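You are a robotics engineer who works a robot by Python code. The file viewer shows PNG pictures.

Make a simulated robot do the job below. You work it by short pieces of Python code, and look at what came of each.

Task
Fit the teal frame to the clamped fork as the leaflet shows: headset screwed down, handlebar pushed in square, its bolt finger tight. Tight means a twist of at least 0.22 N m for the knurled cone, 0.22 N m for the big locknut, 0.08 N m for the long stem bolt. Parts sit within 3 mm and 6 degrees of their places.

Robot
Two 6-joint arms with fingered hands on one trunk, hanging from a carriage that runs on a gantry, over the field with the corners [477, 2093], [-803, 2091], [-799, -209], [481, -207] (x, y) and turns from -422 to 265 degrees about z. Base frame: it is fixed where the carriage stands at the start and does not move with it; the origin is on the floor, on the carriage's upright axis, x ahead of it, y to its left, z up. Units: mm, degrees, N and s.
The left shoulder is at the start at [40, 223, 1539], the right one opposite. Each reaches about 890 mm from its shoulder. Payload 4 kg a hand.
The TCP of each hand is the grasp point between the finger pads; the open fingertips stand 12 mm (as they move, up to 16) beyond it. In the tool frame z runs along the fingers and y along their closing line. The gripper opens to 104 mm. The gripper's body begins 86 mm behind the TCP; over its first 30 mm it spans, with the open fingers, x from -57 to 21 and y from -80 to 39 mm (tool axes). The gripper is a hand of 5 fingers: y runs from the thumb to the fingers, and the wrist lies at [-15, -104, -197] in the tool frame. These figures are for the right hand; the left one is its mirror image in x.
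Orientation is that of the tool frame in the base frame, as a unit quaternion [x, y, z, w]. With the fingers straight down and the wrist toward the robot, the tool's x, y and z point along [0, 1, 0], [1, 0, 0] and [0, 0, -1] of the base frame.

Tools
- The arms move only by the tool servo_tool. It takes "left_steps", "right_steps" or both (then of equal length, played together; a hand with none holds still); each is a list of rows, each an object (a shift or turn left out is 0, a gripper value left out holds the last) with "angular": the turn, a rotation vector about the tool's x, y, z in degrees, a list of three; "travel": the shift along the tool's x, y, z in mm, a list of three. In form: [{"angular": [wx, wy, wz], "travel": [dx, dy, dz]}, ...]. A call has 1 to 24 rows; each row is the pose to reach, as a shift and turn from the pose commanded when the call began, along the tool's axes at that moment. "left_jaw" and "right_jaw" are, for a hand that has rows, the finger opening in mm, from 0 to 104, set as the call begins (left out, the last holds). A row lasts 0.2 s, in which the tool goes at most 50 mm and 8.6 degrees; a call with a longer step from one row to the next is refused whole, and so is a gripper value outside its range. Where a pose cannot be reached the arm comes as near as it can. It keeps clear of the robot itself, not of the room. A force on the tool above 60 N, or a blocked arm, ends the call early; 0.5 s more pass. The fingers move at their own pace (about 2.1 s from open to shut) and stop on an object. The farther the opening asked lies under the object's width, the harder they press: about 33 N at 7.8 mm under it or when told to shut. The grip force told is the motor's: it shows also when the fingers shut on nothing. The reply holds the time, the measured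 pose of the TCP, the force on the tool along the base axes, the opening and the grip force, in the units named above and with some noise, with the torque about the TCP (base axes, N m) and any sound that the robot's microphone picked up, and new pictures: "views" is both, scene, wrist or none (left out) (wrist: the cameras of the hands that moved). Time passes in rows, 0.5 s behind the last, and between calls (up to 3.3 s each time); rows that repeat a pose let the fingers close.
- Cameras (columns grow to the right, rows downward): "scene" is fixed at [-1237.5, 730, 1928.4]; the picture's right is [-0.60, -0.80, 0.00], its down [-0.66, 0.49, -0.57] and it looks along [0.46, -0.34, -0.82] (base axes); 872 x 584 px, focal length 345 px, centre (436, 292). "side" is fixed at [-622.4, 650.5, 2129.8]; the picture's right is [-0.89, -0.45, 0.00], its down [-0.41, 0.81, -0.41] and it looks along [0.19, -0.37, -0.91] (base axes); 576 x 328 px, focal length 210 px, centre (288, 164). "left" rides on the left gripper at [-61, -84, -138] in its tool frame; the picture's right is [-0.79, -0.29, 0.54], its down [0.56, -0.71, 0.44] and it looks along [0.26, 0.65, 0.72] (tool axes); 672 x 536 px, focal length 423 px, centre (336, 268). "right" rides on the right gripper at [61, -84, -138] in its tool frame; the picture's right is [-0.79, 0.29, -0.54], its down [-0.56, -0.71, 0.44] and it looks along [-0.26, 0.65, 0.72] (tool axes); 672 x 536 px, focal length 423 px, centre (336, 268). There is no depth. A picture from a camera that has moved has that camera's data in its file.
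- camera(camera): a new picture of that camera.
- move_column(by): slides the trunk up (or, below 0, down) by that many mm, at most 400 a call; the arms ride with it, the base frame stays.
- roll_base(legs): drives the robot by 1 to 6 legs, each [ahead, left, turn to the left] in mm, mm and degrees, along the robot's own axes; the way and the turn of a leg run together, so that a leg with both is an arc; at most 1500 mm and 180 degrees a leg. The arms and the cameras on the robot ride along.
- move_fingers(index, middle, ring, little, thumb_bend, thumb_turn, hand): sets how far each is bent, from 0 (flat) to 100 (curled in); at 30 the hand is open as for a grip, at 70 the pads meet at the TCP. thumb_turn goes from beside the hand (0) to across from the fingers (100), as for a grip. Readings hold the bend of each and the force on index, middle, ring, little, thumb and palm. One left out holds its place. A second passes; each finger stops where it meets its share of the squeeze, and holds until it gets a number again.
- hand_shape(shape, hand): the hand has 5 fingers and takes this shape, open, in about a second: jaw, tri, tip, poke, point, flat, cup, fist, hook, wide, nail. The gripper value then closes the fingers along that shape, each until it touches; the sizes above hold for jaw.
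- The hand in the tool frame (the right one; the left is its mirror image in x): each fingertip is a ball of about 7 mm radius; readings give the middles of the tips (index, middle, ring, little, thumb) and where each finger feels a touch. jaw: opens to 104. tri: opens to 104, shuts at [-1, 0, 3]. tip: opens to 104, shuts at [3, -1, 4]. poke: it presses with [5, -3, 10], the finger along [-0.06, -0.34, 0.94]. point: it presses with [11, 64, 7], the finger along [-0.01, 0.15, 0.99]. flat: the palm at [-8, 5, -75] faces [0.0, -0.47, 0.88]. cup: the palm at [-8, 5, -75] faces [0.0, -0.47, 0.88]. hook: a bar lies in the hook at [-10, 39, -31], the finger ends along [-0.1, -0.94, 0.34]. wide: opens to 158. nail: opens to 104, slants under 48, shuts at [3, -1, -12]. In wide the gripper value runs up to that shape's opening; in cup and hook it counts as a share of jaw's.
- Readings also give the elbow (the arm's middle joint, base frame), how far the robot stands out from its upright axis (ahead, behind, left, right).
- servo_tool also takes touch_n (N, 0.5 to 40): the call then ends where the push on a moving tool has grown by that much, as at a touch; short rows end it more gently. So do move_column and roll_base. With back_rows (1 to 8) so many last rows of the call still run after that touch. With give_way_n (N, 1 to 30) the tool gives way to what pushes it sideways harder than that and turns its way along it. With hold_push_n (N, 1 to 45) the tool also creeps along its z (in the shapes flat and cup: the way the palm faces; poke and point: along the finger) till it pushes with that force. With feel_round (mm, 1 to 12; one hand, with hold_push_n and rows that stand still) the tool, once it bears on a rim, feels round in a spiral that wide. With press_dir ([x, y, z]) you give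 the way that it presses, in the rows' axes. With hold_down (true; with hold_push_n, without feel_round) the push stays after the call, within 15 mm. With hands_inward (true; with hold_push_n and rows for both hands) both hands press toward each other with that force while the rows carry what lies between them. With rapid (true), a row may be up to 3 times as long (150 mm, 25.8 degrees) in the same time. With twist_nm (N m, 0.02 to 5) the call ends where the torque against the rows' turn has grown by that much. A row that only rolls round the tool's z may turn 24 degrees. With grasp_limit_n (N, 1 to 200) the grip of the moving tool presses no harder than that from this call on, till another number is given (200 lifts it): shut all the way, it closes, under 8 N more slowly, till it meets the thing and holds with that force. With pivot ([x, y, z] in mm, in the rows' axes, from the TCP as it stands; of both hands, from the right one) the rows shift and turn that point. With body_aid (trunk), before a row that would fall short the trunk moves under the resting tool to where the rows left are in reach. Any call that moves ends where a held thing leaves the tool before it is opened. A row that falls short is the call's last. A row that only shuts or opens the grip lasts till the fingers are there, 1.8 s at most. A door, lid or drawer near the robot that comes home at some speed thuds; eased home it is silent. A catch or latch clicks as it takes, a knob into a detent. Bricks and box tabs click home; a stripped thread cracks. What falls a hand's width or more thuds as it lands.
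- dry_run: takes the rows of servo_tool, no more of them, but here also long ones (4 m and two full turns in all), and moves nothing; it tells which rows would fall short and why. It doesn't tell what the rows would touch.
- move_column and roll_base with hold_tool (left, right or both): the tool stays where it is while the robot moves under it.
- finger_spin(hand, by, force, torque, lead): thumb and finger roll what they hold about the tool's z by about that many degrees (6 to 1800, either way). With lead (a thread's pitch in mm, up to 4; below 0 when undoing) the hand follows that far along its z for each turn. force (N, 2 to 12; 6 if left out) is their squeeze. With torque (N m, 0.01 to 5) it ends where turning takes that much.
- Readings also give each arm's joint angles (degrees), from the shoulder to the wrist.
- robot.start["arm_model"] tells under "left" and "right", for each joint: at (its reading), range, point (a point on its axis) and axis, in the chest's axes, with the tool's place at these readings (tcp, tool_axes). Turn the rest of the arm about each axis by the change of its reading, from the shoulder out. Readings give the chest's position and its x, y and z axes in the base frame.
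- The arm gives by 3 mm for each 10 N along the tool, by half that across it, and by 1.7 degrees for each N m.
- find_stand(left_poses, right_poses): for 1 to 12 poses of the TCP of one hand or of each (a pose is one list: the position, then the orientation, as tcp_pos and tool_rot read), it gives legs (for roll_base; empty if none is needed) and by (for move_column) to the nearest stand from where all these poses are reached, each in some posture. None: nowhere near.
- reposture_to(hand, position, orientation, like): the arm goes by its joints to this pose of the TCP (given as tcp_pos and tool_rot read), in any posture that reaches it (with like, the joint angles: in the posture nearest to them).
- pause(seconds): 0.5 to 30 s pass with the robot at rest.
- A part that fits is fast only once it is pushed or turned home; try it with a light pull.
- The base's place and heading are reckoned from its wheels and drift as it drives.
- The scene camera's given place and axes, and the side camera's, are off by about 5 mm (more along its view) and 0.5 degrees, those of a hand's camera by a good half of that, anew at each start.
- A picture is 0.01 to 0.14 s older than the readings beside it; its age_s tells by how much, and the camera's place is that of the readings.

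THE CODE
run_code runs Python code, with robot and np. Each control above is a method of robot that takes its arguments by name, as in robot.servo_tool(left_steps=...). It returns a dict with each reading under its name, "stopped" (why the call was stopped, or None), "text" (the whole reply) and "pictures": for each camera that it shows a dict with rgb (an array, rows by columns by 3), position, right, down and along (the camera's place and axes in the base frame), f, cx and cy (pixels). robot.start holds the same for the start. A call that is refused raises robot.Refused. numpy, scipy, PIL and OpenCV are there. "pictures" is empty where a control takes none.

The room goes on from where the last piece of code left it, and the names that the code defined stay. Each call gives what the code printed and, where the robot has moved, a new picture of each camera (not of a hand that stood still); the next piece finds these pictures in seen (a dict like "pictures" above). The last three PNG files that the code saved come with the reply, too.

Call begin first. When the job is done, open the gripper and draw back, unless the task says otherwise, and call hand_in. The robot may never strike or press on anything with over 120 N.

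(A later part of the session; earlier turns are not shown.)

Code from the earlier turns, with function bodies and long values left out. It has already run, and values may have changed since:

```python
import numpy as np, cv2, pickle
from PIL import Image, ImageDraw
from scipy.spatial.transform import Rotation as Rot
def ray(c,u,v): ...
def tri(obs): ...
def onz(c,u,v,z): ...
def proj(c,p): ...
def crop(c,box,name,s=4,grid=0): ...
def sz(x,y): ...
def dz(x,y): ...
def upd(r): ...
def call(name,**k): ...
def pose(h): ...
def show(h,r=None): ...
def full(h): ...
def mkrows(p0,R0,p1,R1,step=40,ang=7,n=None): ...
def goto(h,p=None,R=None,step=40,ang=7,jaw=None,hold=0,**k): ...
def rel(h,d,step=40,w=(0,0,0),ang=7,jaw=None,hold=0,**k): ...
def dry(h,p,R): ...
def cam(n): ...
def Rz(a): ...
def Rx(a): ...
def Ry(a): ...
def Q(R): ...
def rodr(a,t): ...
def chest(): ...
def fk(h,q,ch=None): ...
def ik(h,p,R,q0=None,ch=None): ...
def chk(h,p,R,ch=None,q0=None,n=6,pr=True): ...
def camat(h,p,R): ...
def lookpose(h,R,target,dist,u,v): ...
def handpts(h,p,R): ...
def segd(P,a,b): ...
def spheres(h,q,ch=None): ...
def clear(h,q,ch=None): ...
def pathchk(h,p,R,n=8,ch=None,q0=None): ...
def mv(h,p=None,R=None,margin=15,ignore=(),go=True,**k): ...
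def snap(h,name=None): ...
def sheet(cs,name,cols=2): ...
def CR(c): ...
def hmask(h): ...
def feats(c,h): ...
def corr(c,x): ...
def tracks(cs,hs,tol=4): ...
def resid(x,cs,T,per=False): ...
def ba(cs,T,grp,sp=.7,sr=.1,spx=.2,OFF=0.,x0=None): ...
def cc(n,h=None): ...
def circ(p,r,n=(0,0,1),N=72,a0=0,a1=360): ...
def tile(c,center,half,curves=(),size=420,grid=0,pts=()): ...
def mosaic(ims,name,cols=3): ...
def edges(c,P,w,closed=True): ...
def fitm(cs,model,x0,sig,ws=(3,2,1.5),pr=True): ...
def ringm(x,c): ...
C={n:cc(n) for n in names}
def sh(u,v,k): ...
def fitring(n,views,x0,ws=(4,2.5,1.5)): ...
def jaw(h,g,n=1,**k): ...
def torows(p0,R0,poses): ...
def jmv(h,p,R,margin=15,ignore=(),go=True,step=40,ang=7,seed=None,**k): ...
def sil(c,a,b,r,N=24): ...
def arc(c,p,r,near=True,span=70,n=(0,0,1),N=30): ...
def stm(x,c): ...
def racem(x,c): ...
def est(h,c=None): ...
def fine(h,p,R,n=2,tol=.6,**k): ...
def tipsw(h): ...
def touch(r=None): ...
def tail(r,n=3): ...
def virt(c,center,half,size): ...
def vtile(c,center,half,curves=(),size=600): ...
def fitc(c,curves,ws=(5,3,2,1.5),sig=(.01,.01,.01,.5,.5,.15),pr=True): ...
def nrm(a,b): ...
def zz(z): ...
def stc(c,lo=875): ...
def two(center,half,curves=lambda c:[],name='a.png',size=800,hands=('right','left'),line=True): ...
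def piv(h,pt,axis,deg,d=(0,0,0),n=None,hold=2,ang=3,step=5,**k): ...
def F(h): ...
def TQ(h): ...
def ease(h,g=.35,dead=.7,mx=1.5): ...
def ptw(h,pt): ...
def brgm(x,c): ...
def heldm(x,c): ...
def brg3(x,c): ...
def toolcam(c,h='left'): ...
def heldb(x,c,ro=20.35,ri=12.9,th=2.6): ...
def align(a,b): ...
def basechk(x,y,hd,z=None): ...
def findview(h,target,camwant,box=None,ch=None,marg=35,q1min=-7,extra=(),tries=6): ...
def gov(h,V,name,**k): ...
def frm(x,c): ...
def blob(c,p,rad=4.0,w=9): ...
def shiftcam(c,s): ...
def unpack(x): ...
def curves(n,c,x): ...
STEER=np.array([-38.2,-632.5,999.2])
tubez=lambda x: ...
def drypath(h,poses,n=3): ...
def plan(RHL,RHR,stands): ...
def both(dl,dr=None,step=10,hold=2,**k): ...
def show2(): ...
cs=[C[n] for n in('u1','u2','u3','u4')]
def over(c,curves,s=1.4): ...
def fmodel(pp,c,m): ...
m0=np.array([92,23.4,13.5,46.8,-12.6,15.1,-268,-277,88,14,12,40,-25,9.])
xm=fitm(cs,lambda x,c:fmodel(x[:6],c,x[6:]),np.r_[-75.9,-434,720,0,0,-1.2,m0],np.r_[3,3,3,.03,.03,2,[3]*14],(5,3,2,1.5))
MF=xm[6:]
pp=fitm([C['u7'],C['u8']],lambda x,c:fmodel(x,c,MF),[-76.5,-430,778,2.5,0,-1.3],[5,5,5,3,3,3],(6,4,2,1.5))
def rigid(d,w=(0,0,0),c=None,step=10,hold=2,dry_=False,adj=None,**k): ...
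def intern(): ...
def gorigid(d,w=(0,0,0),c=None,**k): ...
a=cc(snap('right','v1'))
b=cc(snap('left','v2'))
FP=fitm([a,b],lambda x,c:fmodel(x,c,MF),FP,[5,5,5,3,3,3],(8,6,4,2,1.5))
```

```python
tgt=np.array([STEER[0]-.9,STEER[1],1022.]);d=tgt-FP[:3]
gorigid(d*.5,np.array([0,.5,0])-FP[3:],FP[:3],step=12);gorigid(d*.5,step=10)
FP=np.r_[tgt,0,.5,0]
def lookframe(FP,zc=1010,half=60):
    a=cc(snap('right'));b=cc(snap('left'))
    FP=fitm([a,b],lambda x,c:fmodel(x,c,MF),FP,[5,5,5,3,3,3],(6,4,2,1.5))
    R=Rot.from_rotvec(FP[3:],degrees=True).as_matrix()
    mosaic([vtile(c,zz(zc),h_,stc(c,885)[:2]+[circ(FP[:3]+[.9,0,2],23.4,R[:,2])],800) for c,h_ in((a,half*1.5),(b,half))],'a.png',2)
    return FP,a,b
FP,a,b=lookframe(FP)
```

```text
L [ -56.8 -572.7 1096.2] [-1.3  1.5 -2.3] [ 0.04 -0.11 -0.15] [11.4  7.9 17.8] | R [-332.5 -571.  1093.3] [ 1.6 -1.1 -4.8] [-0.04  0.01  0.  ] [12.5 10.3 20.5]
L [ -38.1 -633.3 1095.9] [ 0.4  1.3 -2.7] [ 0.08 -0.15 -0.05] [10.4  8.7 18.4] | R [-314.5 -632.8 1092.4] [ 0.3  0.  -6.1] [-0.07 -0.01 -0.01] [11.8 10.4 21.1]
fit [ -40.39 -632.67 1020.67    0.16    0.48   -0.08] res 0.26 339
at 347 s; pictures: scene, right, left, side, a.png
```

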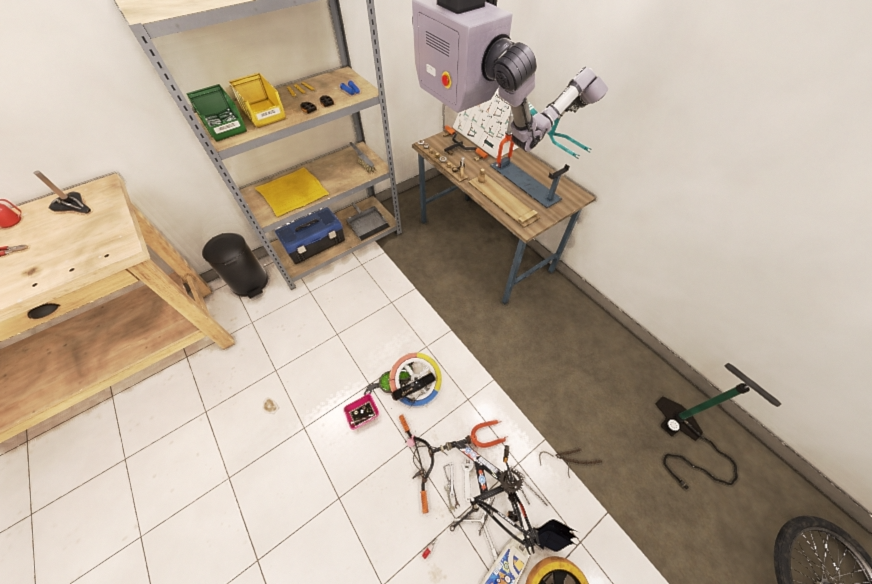

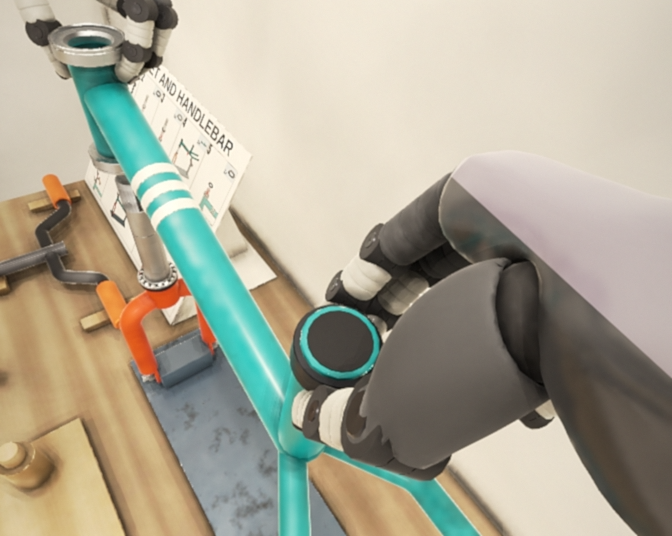

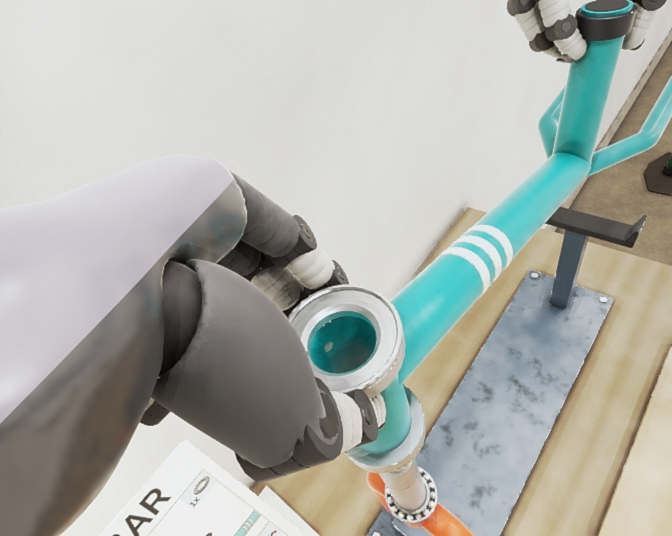

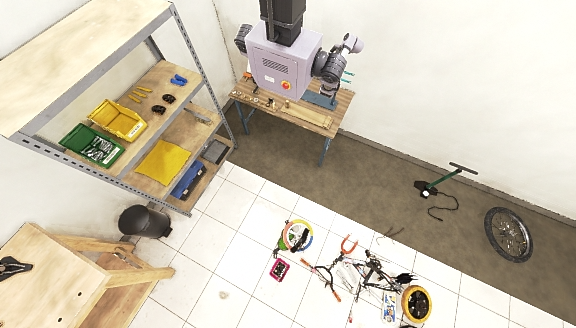

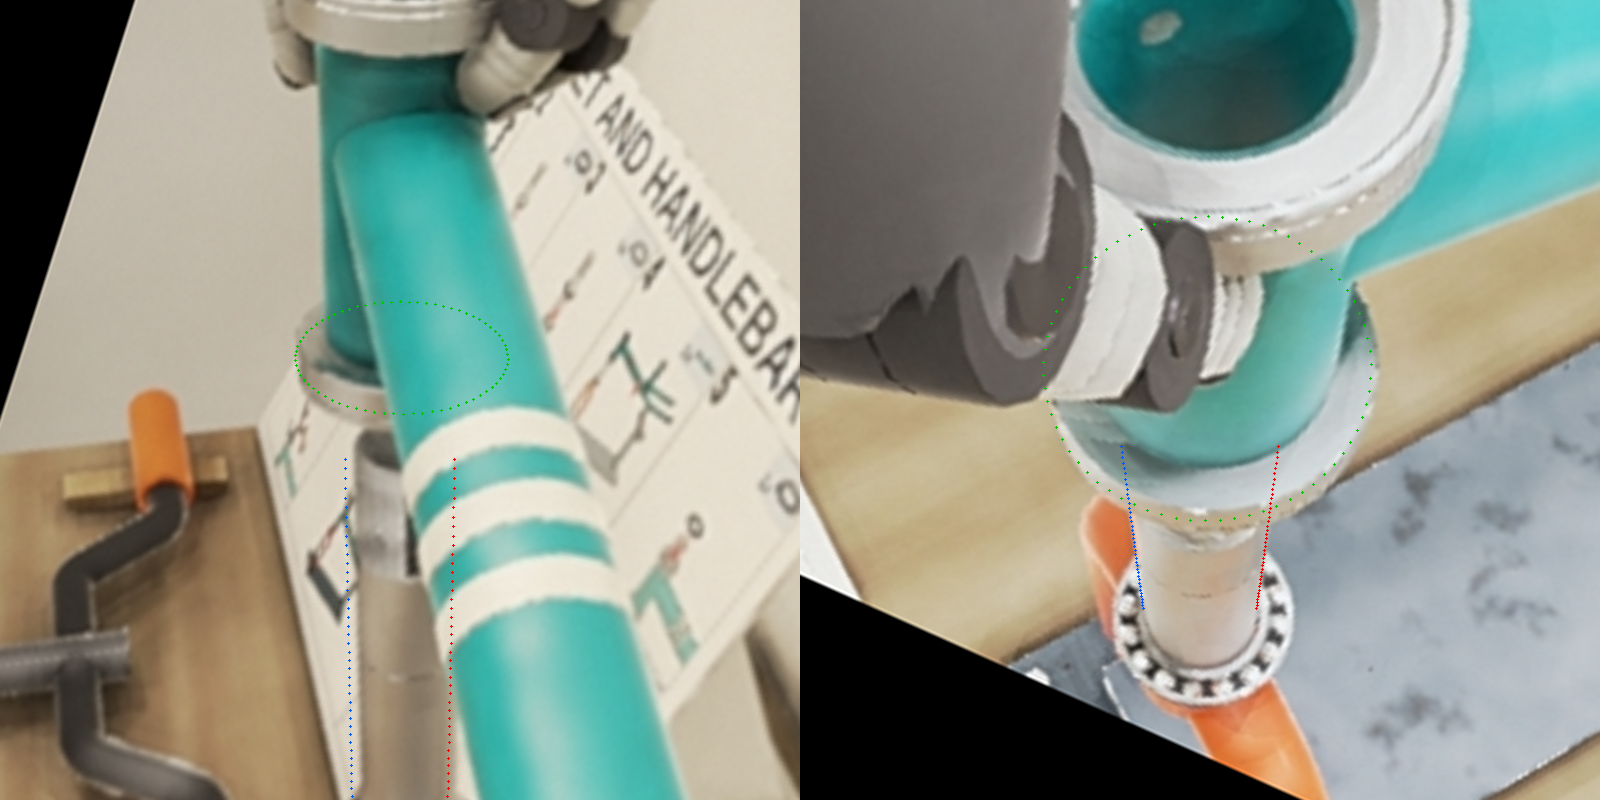

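```python
import inspect
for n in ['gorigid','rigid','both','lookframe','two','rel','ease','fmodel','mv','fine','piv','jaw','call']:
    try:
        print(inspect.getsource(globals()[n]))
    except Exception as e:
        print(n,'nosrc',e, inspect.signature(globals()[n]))
print(FP)
show2()
```

```text
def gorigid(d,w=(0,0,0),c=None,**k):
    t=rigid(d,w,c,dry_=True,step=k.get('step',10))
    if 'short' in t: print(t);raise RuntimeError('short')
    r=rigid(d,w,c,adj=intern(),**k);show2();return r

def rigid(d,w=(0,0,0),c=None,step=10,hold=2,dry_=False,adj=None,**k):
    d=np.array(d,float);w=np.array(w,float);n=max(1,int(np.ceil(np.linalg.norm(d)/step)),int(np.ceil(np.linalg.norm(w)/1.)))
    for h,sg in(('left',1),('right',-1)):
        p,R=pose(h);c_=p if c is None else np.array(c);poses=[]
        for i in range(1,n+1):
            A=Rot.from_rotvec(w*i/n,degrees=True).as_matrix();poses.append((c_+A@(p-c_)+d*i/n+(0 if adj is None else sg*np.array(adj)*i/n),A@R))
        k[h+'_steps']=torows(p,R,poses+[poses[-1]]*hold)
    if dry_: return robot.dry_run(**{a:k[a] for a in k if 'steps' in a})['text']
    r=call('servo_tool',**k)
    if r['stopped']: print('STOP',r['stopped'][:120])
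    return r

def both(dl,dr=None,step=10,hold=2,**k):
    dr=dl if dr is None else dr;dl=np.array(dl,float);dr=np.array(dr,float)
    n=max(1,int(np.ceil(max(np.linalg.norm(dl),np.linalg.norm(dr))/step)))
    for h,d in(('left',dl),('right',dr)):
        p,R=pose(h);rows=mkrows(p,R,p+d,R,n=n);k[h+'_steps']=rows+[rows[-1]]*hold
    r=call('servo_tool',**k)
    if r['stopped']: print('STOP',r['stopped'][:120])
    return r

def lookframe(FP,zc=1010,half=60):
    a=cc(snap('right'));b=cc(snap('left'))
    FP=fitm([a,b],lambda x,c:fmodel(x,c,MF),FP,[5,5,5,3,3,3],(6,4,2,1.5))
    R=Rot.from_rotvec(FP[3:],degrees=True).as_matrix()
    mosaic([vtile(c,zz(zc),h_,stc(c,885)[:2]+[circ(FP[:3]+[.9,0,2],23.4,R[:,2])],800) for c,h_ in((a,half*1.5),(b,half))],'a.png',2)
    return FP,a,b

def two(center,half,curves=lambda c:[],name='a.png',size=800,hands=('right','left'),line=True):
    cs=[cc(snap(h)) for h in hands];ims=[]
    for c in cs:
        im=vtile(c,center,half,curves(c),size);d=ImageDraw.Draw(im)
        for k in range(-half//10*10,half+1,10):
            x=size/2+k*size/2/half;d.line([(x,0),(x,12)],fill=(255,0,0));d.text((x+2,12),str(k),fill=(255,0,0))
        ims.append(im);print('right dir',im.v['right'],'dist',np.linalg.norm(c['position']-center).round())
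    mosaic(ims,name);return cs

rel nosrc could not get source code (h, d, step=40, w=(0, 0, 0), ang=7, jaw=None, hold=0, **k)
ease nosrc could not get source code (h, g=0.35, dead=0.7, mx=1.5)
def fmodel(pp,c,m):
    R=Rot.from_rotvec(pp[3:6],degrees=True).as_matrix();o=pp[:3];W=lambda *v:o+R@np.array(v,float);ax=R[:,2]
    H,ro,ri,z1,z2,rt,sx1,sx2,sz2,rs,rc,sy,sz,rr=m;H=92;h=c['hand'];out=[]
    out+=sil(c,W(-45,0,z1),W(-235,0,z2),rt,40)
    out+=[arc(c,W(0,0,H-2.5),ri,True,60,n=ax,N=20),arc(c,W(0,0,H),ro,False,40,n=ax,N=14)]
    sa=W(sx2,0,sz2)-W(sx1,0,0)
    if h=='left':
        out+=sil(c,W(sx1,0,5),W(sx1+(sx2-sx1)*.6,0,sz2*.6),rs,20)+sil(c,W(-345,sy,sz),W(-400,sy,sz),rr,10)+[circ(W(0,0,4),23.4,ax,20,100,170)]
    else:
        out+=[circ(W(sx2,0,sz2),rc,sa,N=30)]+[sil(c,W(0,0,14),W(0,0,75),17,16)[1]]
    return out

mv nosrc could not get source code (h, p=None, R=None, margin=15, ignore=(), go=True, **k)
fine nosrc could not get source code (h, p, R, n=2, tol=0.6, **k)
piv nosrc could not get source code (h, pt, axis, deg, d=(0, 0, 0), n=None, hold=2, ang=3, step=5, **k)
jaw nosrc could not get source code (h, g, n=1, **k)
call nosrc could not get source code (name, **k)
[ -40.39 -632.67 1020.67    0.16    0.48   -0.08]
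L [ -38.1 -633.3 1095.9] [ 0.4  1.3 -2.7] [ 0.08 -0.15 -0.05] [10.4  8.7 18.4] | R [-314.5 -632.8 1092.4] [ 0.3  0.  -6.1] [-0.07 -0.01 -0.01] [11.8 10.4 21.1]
at 347 s; pictures: none, as the robot has not moved
```

```python
r=gorigid([1,-1.5,-12],step=4)
FP=FP+np.array([1,-1.5,-12,0,0,0])
FP,a,b=lookframe(FP,1003,50);print(FP)
```

```text
L [ -36.9 -635.6 1083.2] [-1.  -0.2 -2.3] [ 0.05 -0.14 -0.06] [11.  9. 18.] | R [-311.6 -635.5 1080.1] [ 1.7 -0.4 -5.4] [-0.08 -0.03 -0.03] [12.4 10.4 20.6]
fit [ -40.19 -632.4  1007.78   -0.66    0.67    0.11] res 0.31 350
[ -40.19 -632.4  1007.78   -0.66    0.67    0.11]
at 348 s; pictures: scene, right, left, side, a.png
```

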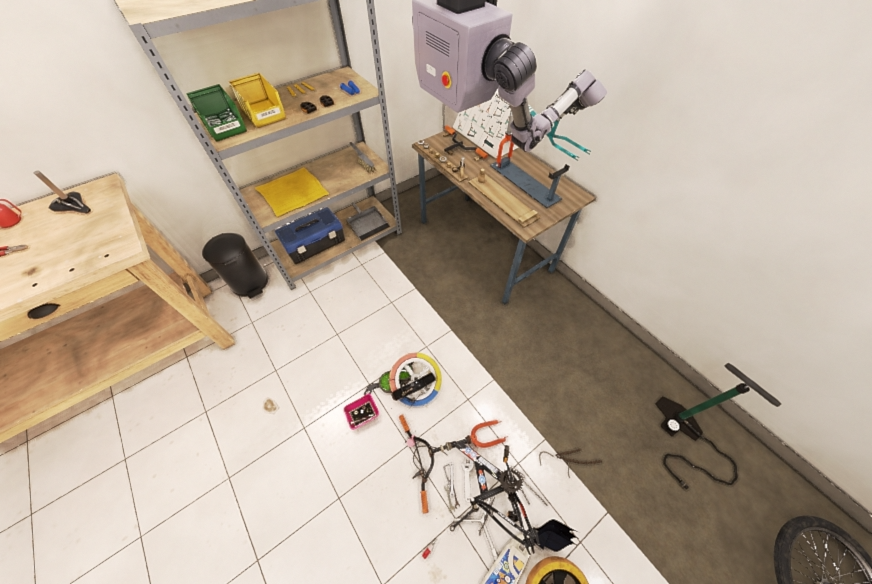

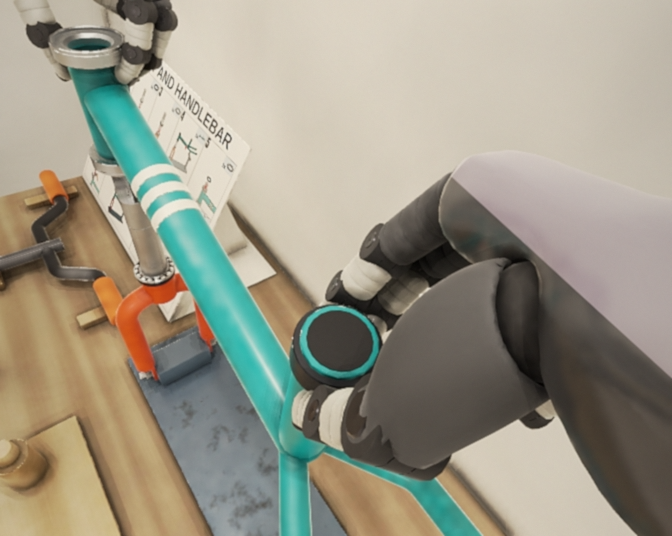

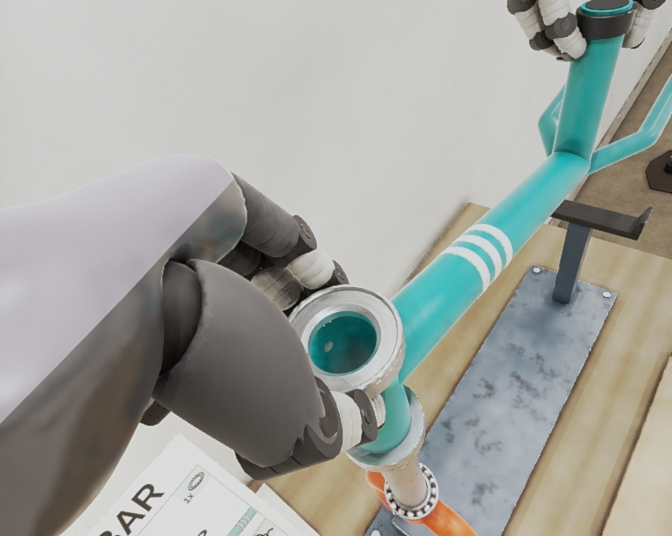

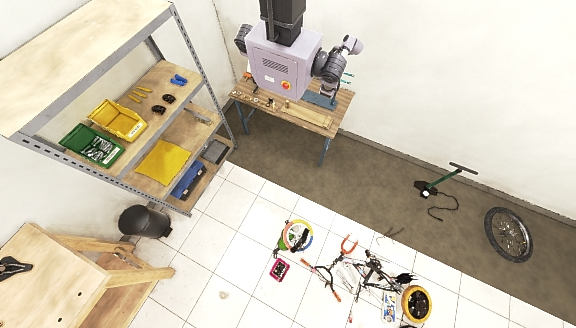

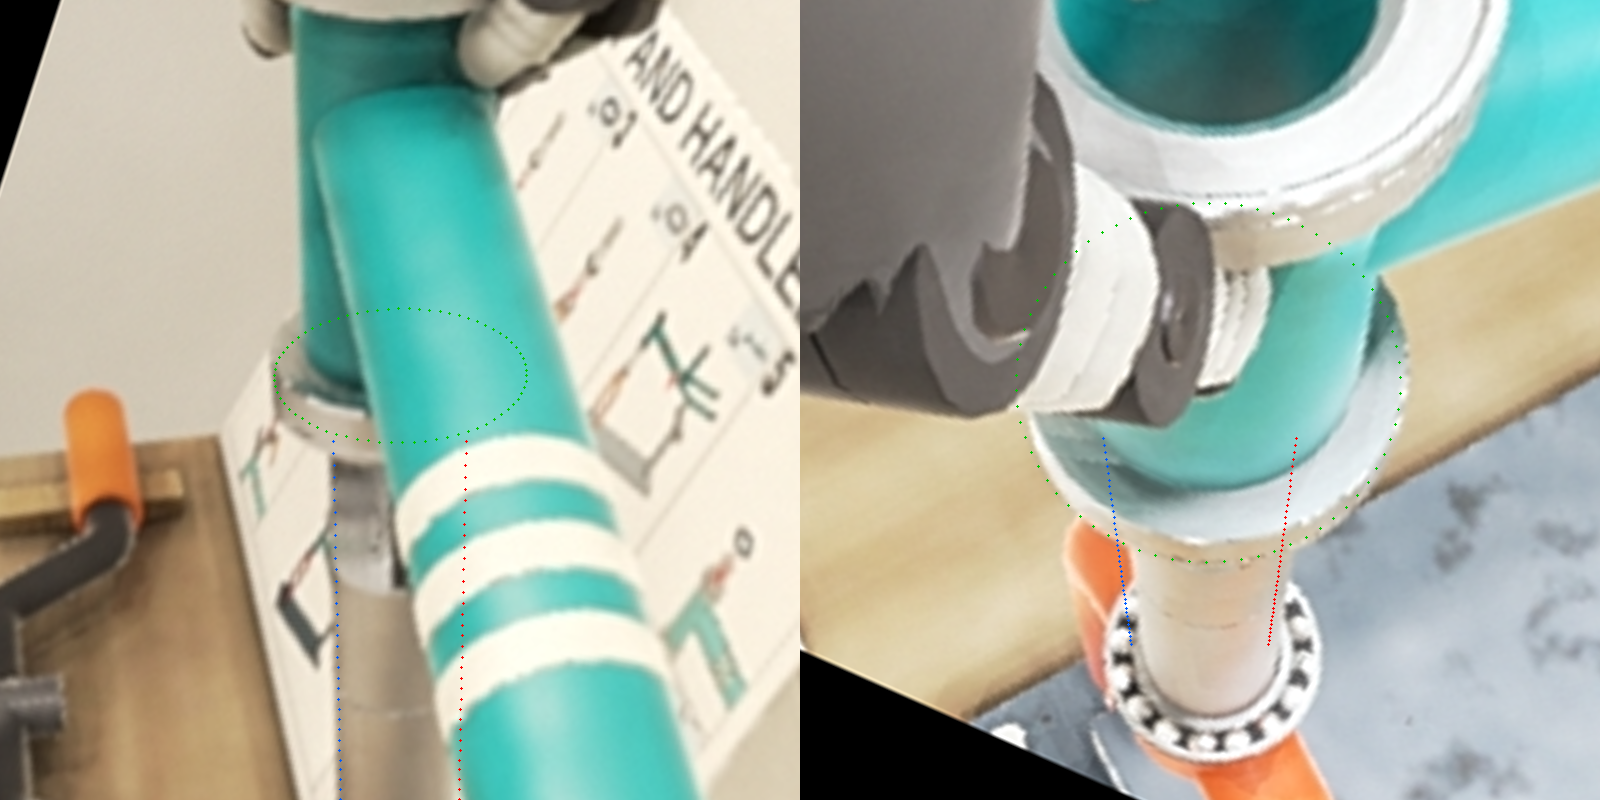

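```python
for c in (a,b):
    v=zz(1000)-c['position'];v[2]=0;v/=np.linalg.norm(v);print(c['hand'],'view dir',v,'right',np.cross(v,[0,0,1]))
r=gorigid([1,-0.3,-5],step=3)
r=gorigid([0,0,-14],step=2,touch_n=3)
FP=FP+np.array([1,-.3,pose('left')[0][2]-1083.2,0,0,0])
FP,a,b=lookframe(FP,990,50);print(FP)
```

```text
right view dir [ 0.98 -0.19  0.  ] right [-0.19 -0.98  0.  ]
left view dir [-0.49 -0.87  0.  ] right [-0.87  0.49  0.  ]
L [ -36.9 -635.5 1077.5] [-0.3  0.8 -2.1] [ 0.07 -0.11 -0.13] [11.3  8.2 18.8] | R [-313.  -635.7 1075.9] [ 0.9  0.3 -5.5] [-0.07  0.01 -0.01] [12.2 10.5 20.7]
L [ -36.1 -636.8 1063.8] [-1.3  1.2 -2.3] [ 0.06 -0.13 -0.14] [11.4  7.9 18.3] | R [-311.6 -636.3 1060.7] [ 0.5 -0.7 -6.2] [-0.06 -0.02  0.01] [12.3 10.5 20.7]
fit [ -39.7  -633.94  990.59   -0.14    0.4     0.07] res 0.29 333
[ -39.7  -633.94  990.59   -0.14    0.4     0.07]
at 351 s; pictures: scene, right, left, side, a.png
```

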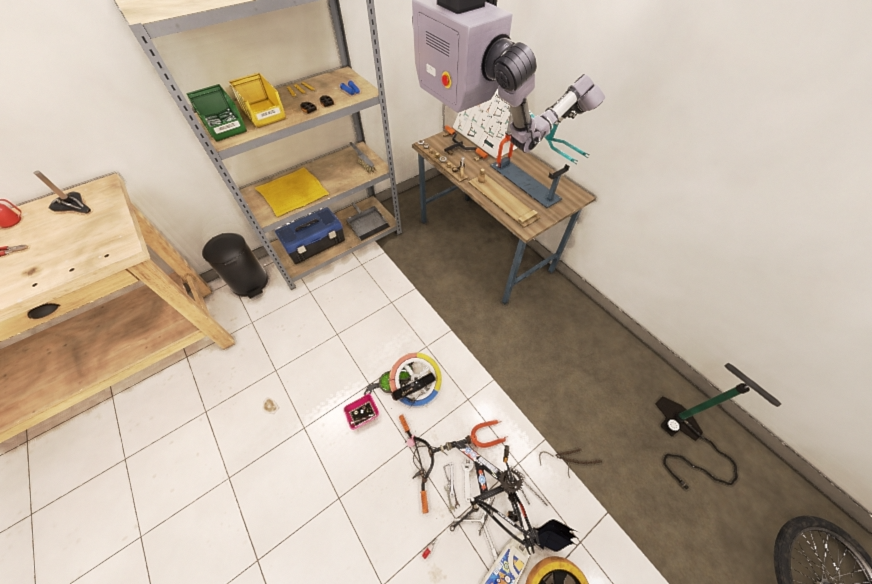

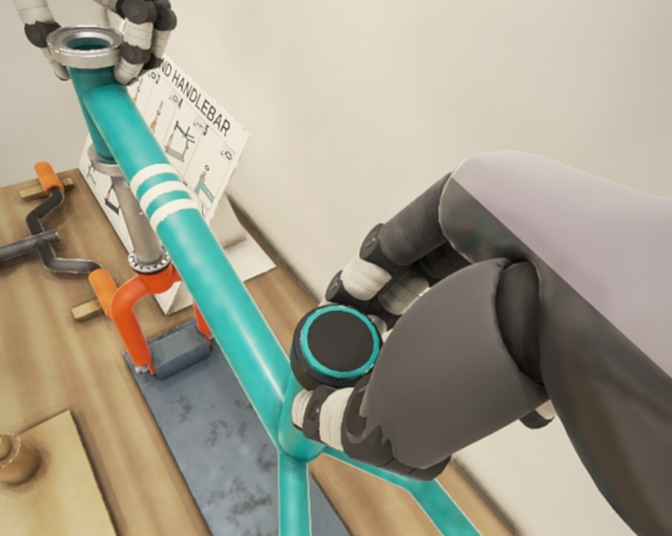

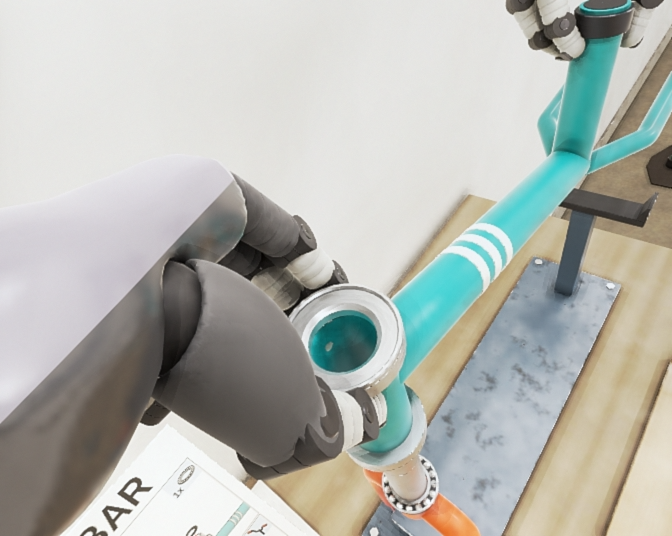

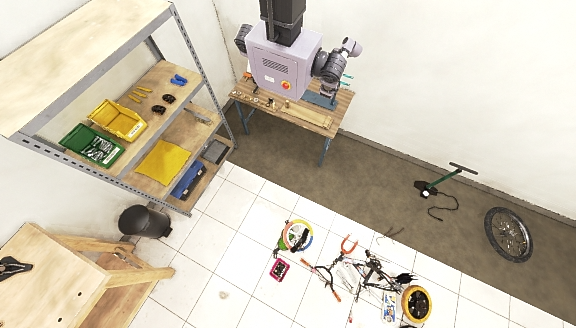

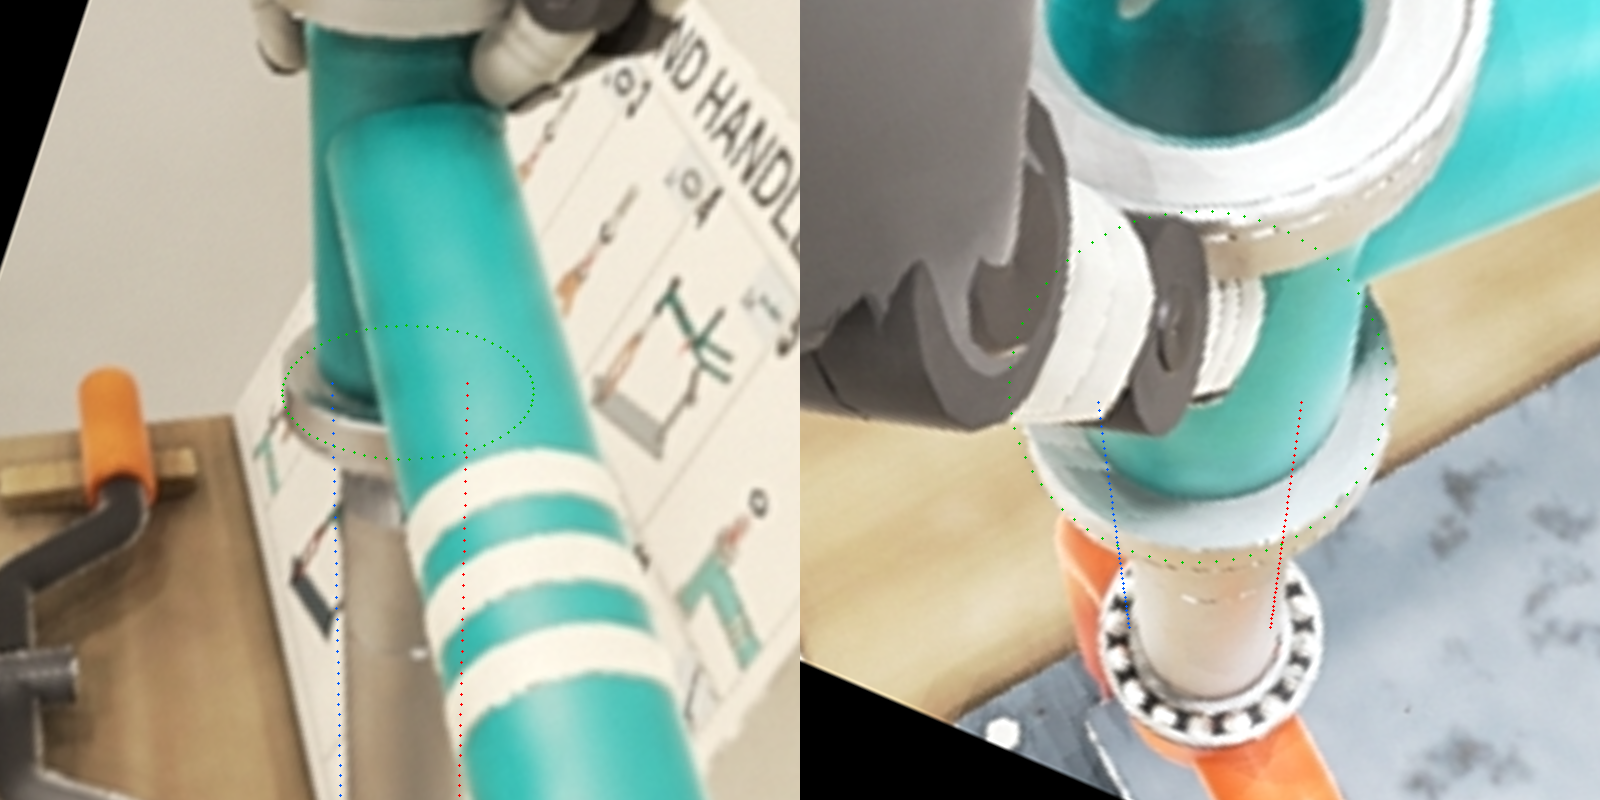

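```python
for i in range(3):
    r=gorigid([0,0,-12],step=2,touch_n=3.5)
    if r['stopped']: break
FP[2]=pose('left')[0][2]-73.5
FP,a,b=lookframe(FP,FP[2],60);print(FP)
```

```text
L [ -36.  -636.1 1052.6] [ 0.2  2.3 -2.4] [ 0.08 -0.15 -0.09] [10.6  7.7 18.4] | R [-311.5 -635.8 1051.4] [-1.6 -0.3 -6.2] [-0.03  0.    0.01] [11.6 10.2 21.2]
L [ -36.5 -635.8 1040.6] [ 0.5  1.  -3.9] [ 0.11 -0.17 -0.05] [11.   8.1 18.7] | R [-312.4 -637.4 1039.1] [-2.   0.5 -5.3] [-0.05 -0.02  0.02] [10.9 10.2 21.2]
L [ -36.4 -634.7 1029. ] [ 0.2  0.  -3.5] [ 0.11 -0.16 -0.09] [10.9  8.7 18.4] | R [-312.4 -636.7 1026.5] [-3.6 -0.2 -5. ] [-0.15 -0.01  0.04] [11.  10.5 21.4]
fit [ -39.15 -633.56  954.14   -0.24    0.55    0.41] res 0.28 355
[ -39.15 -633.56  954.14   -0.24    0.55    0.41]
at 358 s; pictures: scene, right, left, side, a.png
```

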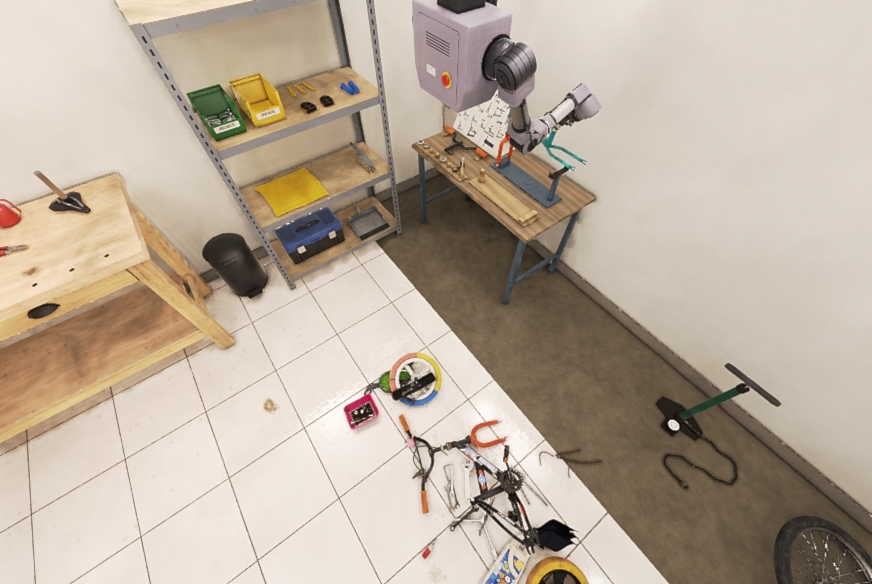

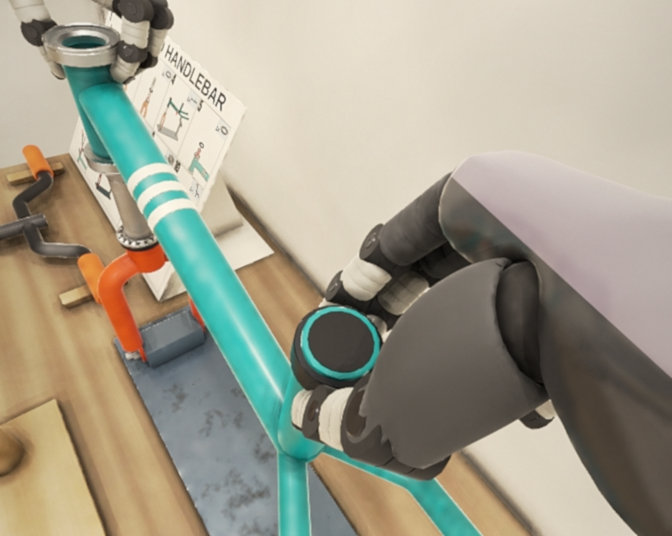

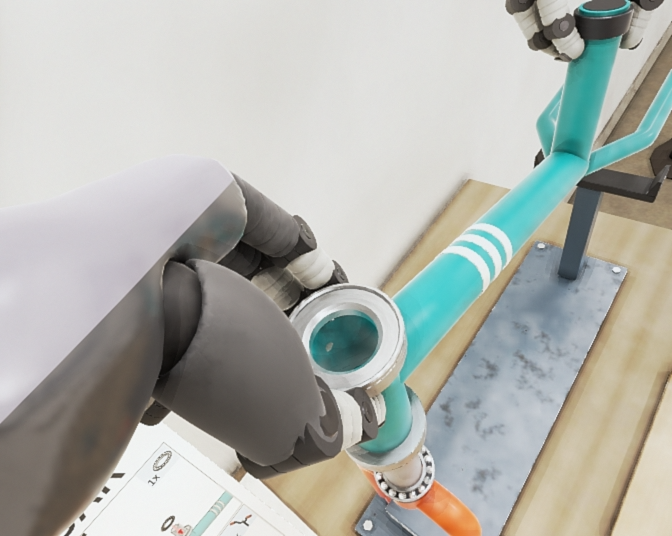

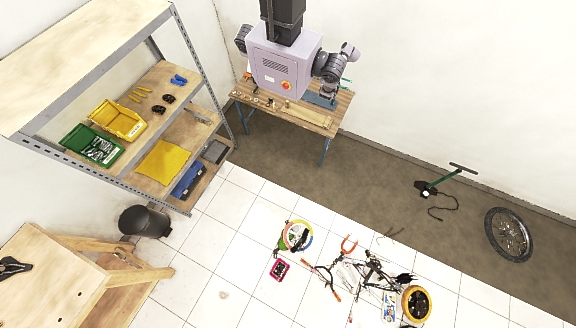

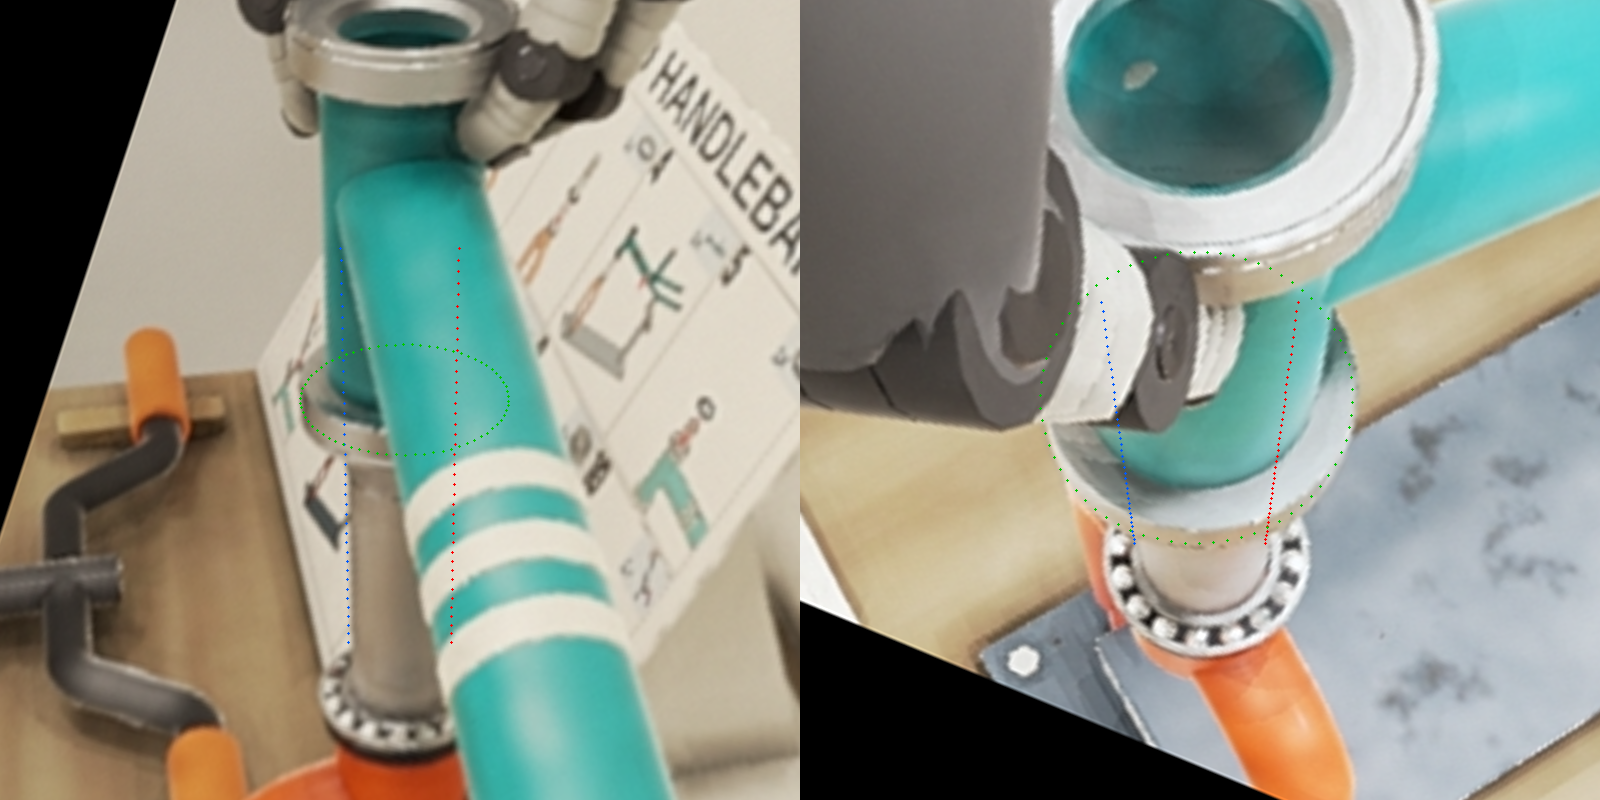

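```python
def lowf(dz,tn=3.5):
    Fs=F('left')+F('right');d=np.clip(Fs[:2]*.25,-1,1)*(np.abs(Fs[:2])>1.2)
    return gorigid([d[0],d[1],-dz],step=2,touch_n=tn)
for i in range(3):
    r=lowf(12)
    if r['stopped']: break
FP[2]=pose('left')[0][2]-74.5
FP,a,b=lookframe(FP,FP[2],60);print(FP)
R_=Rot.from_rotvec(FP[3:],degrees=True).as_matrix();print(MF)
W=lambda *v:FP[:3]+R_@np.array(v,float)
cur=[np.array([[-402,y,865] for y in np.arange(-700,-550,10.)]),np.array([[-402,y,848] for y in np.arange(-700,-550,10.)]),np.array([W(x,MF[11],MF[12]) for x in np.arange(-330,-420,-5.)]),np.array([W(x,-MF[11],MF[12]) for x in np.arange(-330,-420,-5.)])]
vtile(b,np.array([-402,-630,865.]),110,cur,900).save('b.png')
```

```text
L [ -36.5 -637.3 1017.8] [ 0.5  1.8 -2.9] [ 0.14 -0.18 -0.07] [10.9  8.7 19.2] | R [-313.  -637.2 1014.7] [-0.5  0.3 -6.3] [-0.08  0.01  0.07] [11.3 10.4 20.6]
L [ -37.2 -636.1 1006.1] [-0.4  0.1 -2.2] [ 0.06 -0.16 -0.11] [11.   8.4 18.4] | R [-314.  -637.6 1002.5] [-0.3 -0.3 -5.1] [-0.13 -0.05  0.01] [11.6 11.4 21.7]
L [ -36.3 -636.4  992.9] [-0.7  0.8 -2.9] [ 0.12 -0.16 -0.08] [10.6  8.3 18. ] | R [-312.8 -637.3  989.8] [-1.2 -0.3 -6. ] [-0.11 -0.04  0.01] [11.6 11.4 21.6]
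fit [ -39.52 -634.1   918.35   -0.1     0.6     0.44] res 0.27 341
[ -39.52 -634.1   918.35   -0.1     0.6     0.44]
[  92.     22.02   13.44   40.    -19.93   15.38 -268.94 -278.86   87.07   13.7    12.16   37.77  -54.36    9.04]
at 364 s; pictures: scene, right, left, side, a.png, b.png
```

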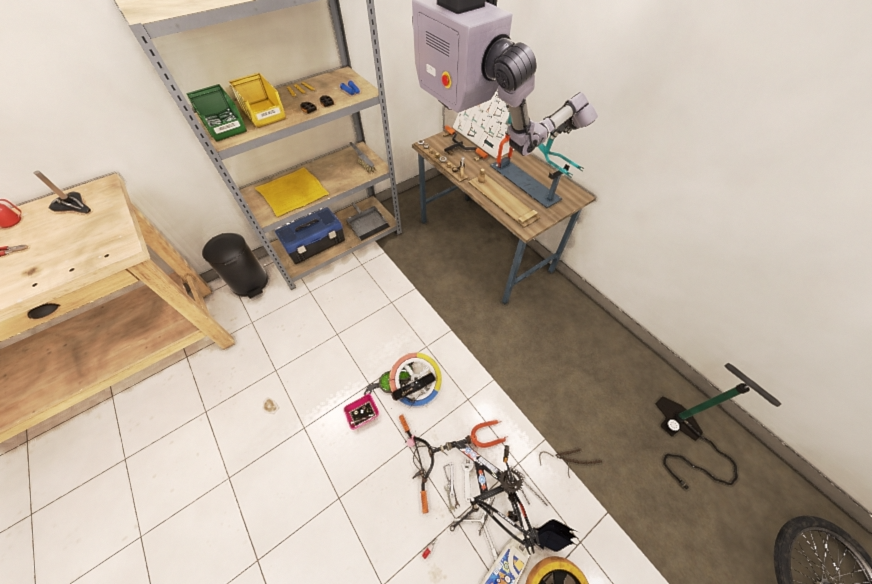

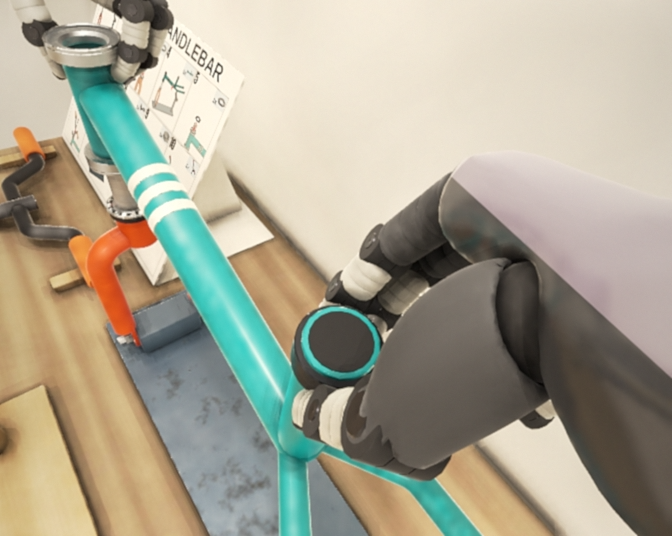

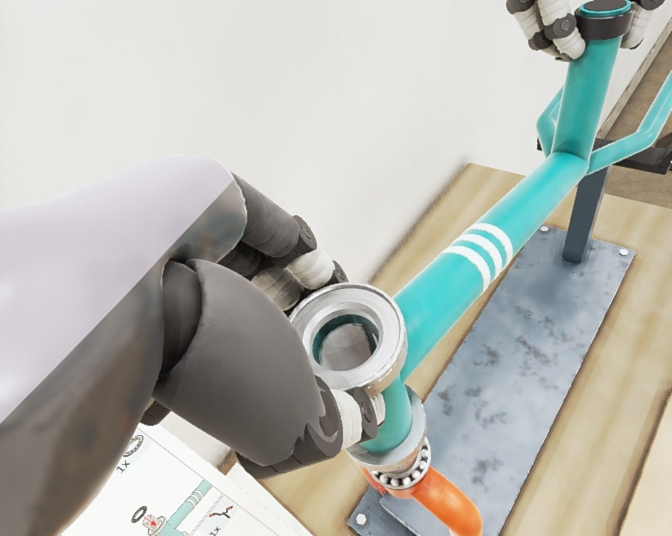

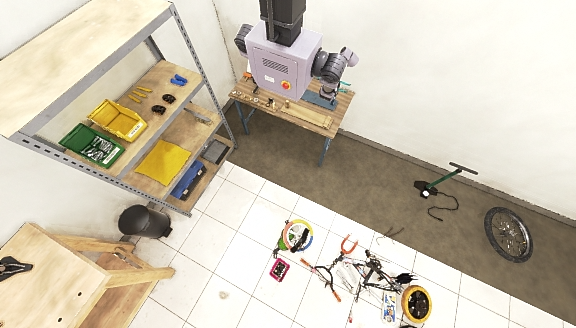

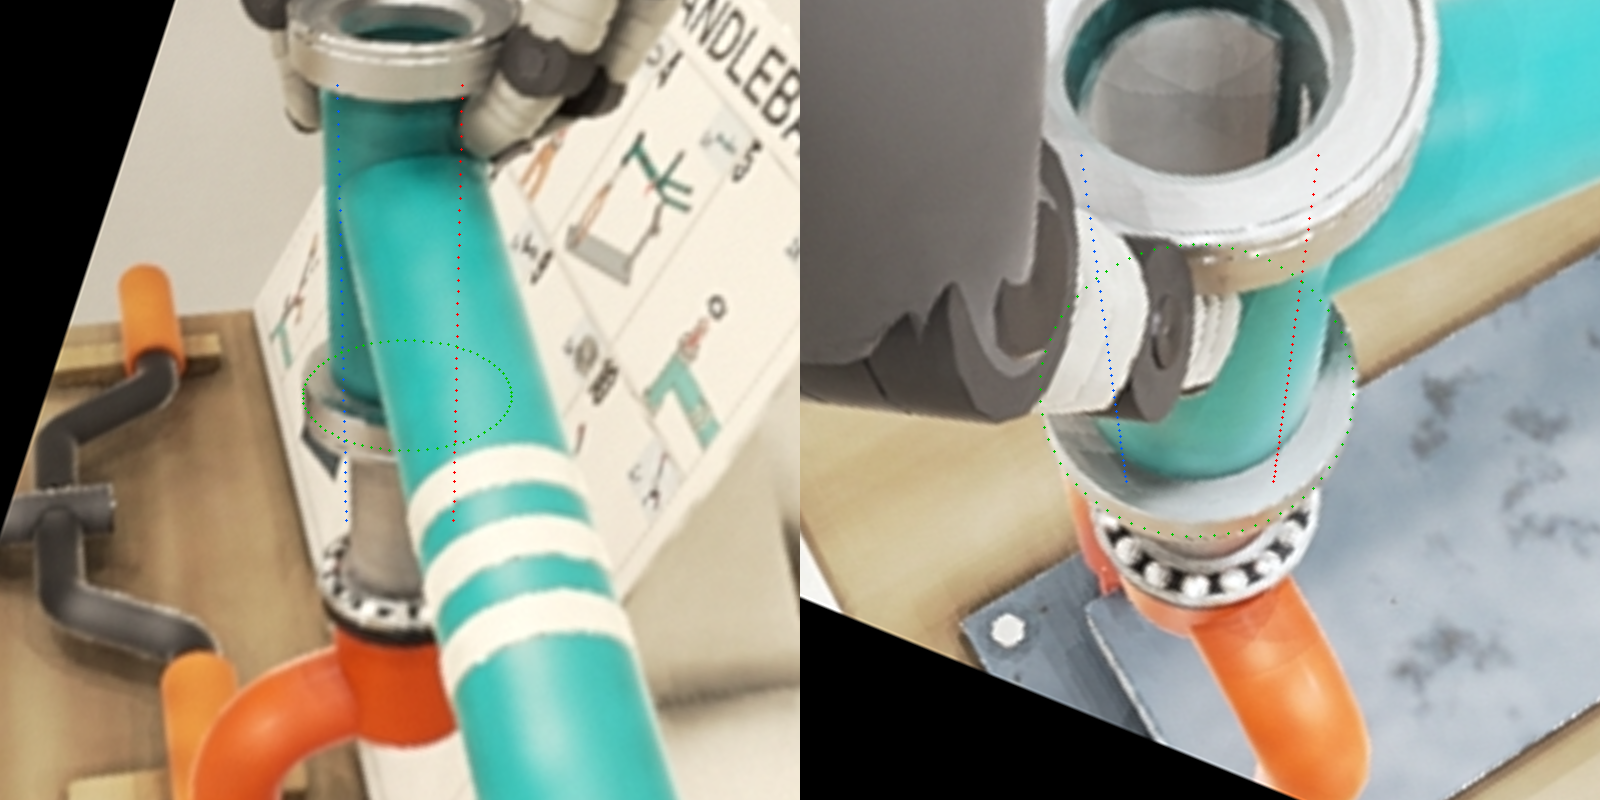

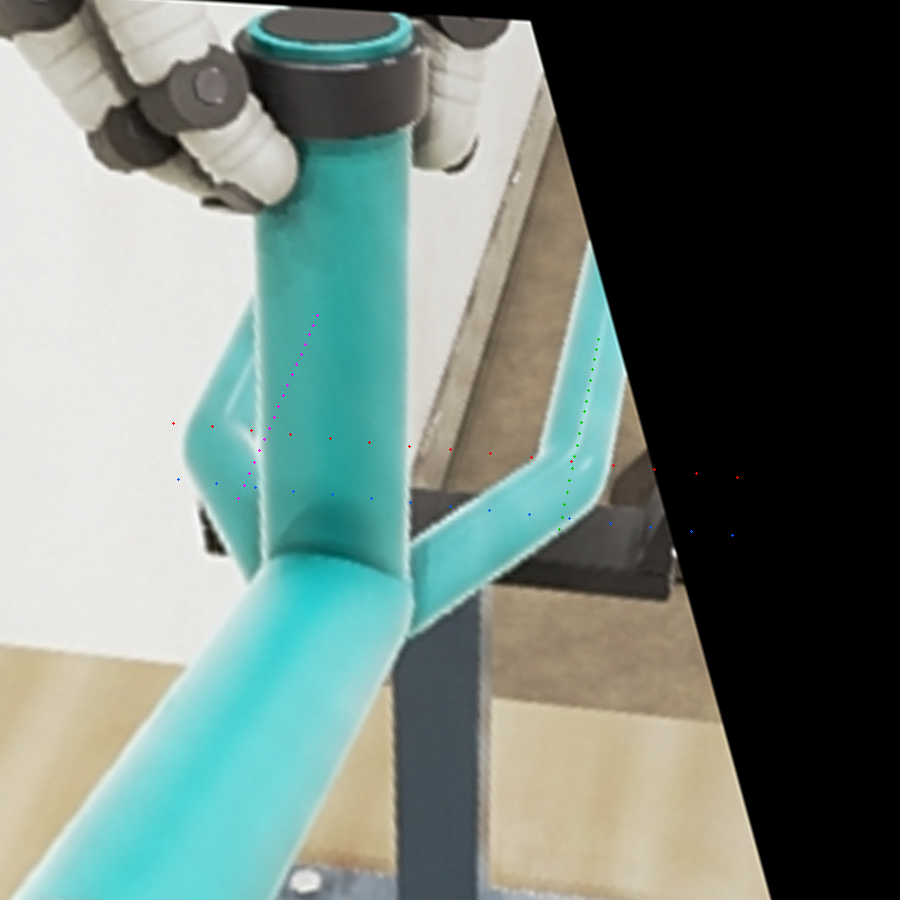

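```python
r=gorigid([0,0,0],w=[0,0,-.4],c=[-38.6,-634,950])
for i in range(2):
    r=lowf(11)
    if r['stopped']: break
FP[2]=pose('left')[0][2]-74.5
FP,a,b=lookframe(FP,FP[2],60);print(FP)
R_=Rot.from_rotvec(FP[3:],degrees=True).as_matrix()
cur=[np.array([[-402,y,865] for y in np.arange(-700,-550,10.)]),np.array([[-402,y,848] for y in np.arange(-700,-550,10.)])]
vtile(b,np.array([-402,-630,865.]),110,cur,900).save('b.png')
```

```text
L [ -36.1 -636.1  992.7] [ 0.6  1.4 -3.7] [ 0.11 -0.22 -0.08] [11.1  8.3 18.5] | R [-312.2 -635.1  990.2] [-1.3 -0.3 -5.7] [-0.1  -0.04  0.  ] [11.5 11.5 21.7]
L [ -36.9 -637.   983. ] [ 1.7  1.  -3.6] [ 0.11 -0.18 -0.09] [10.8  8.7 19.2] | R [-312.1 -634.6  979.6] [-1.  -0.6 -6.4] [-0.1  -0.05 -0.01] [11.2 11.3 21.7]
L [ -36.2 -636.6  968.9] [ 0.7  1.6 -1.7] [ 0.11 -0.15 -0.1 ] [10.8  8.4 18.9] | R [-311.9 -634.8  967.1] [-1.6  0.3 -5.4] [-0.07  0.01  0.04] [11.2 11.5 21.7]
fit [ -38.2  -634.35  896.7    -0.68    0.46    0.07] res 0.28 349
[ -38.2  -634.35  896.7    -0.68    0.46    0.07]
at 370 s; pictures: scene, right, left, side, a.png, b.png
```

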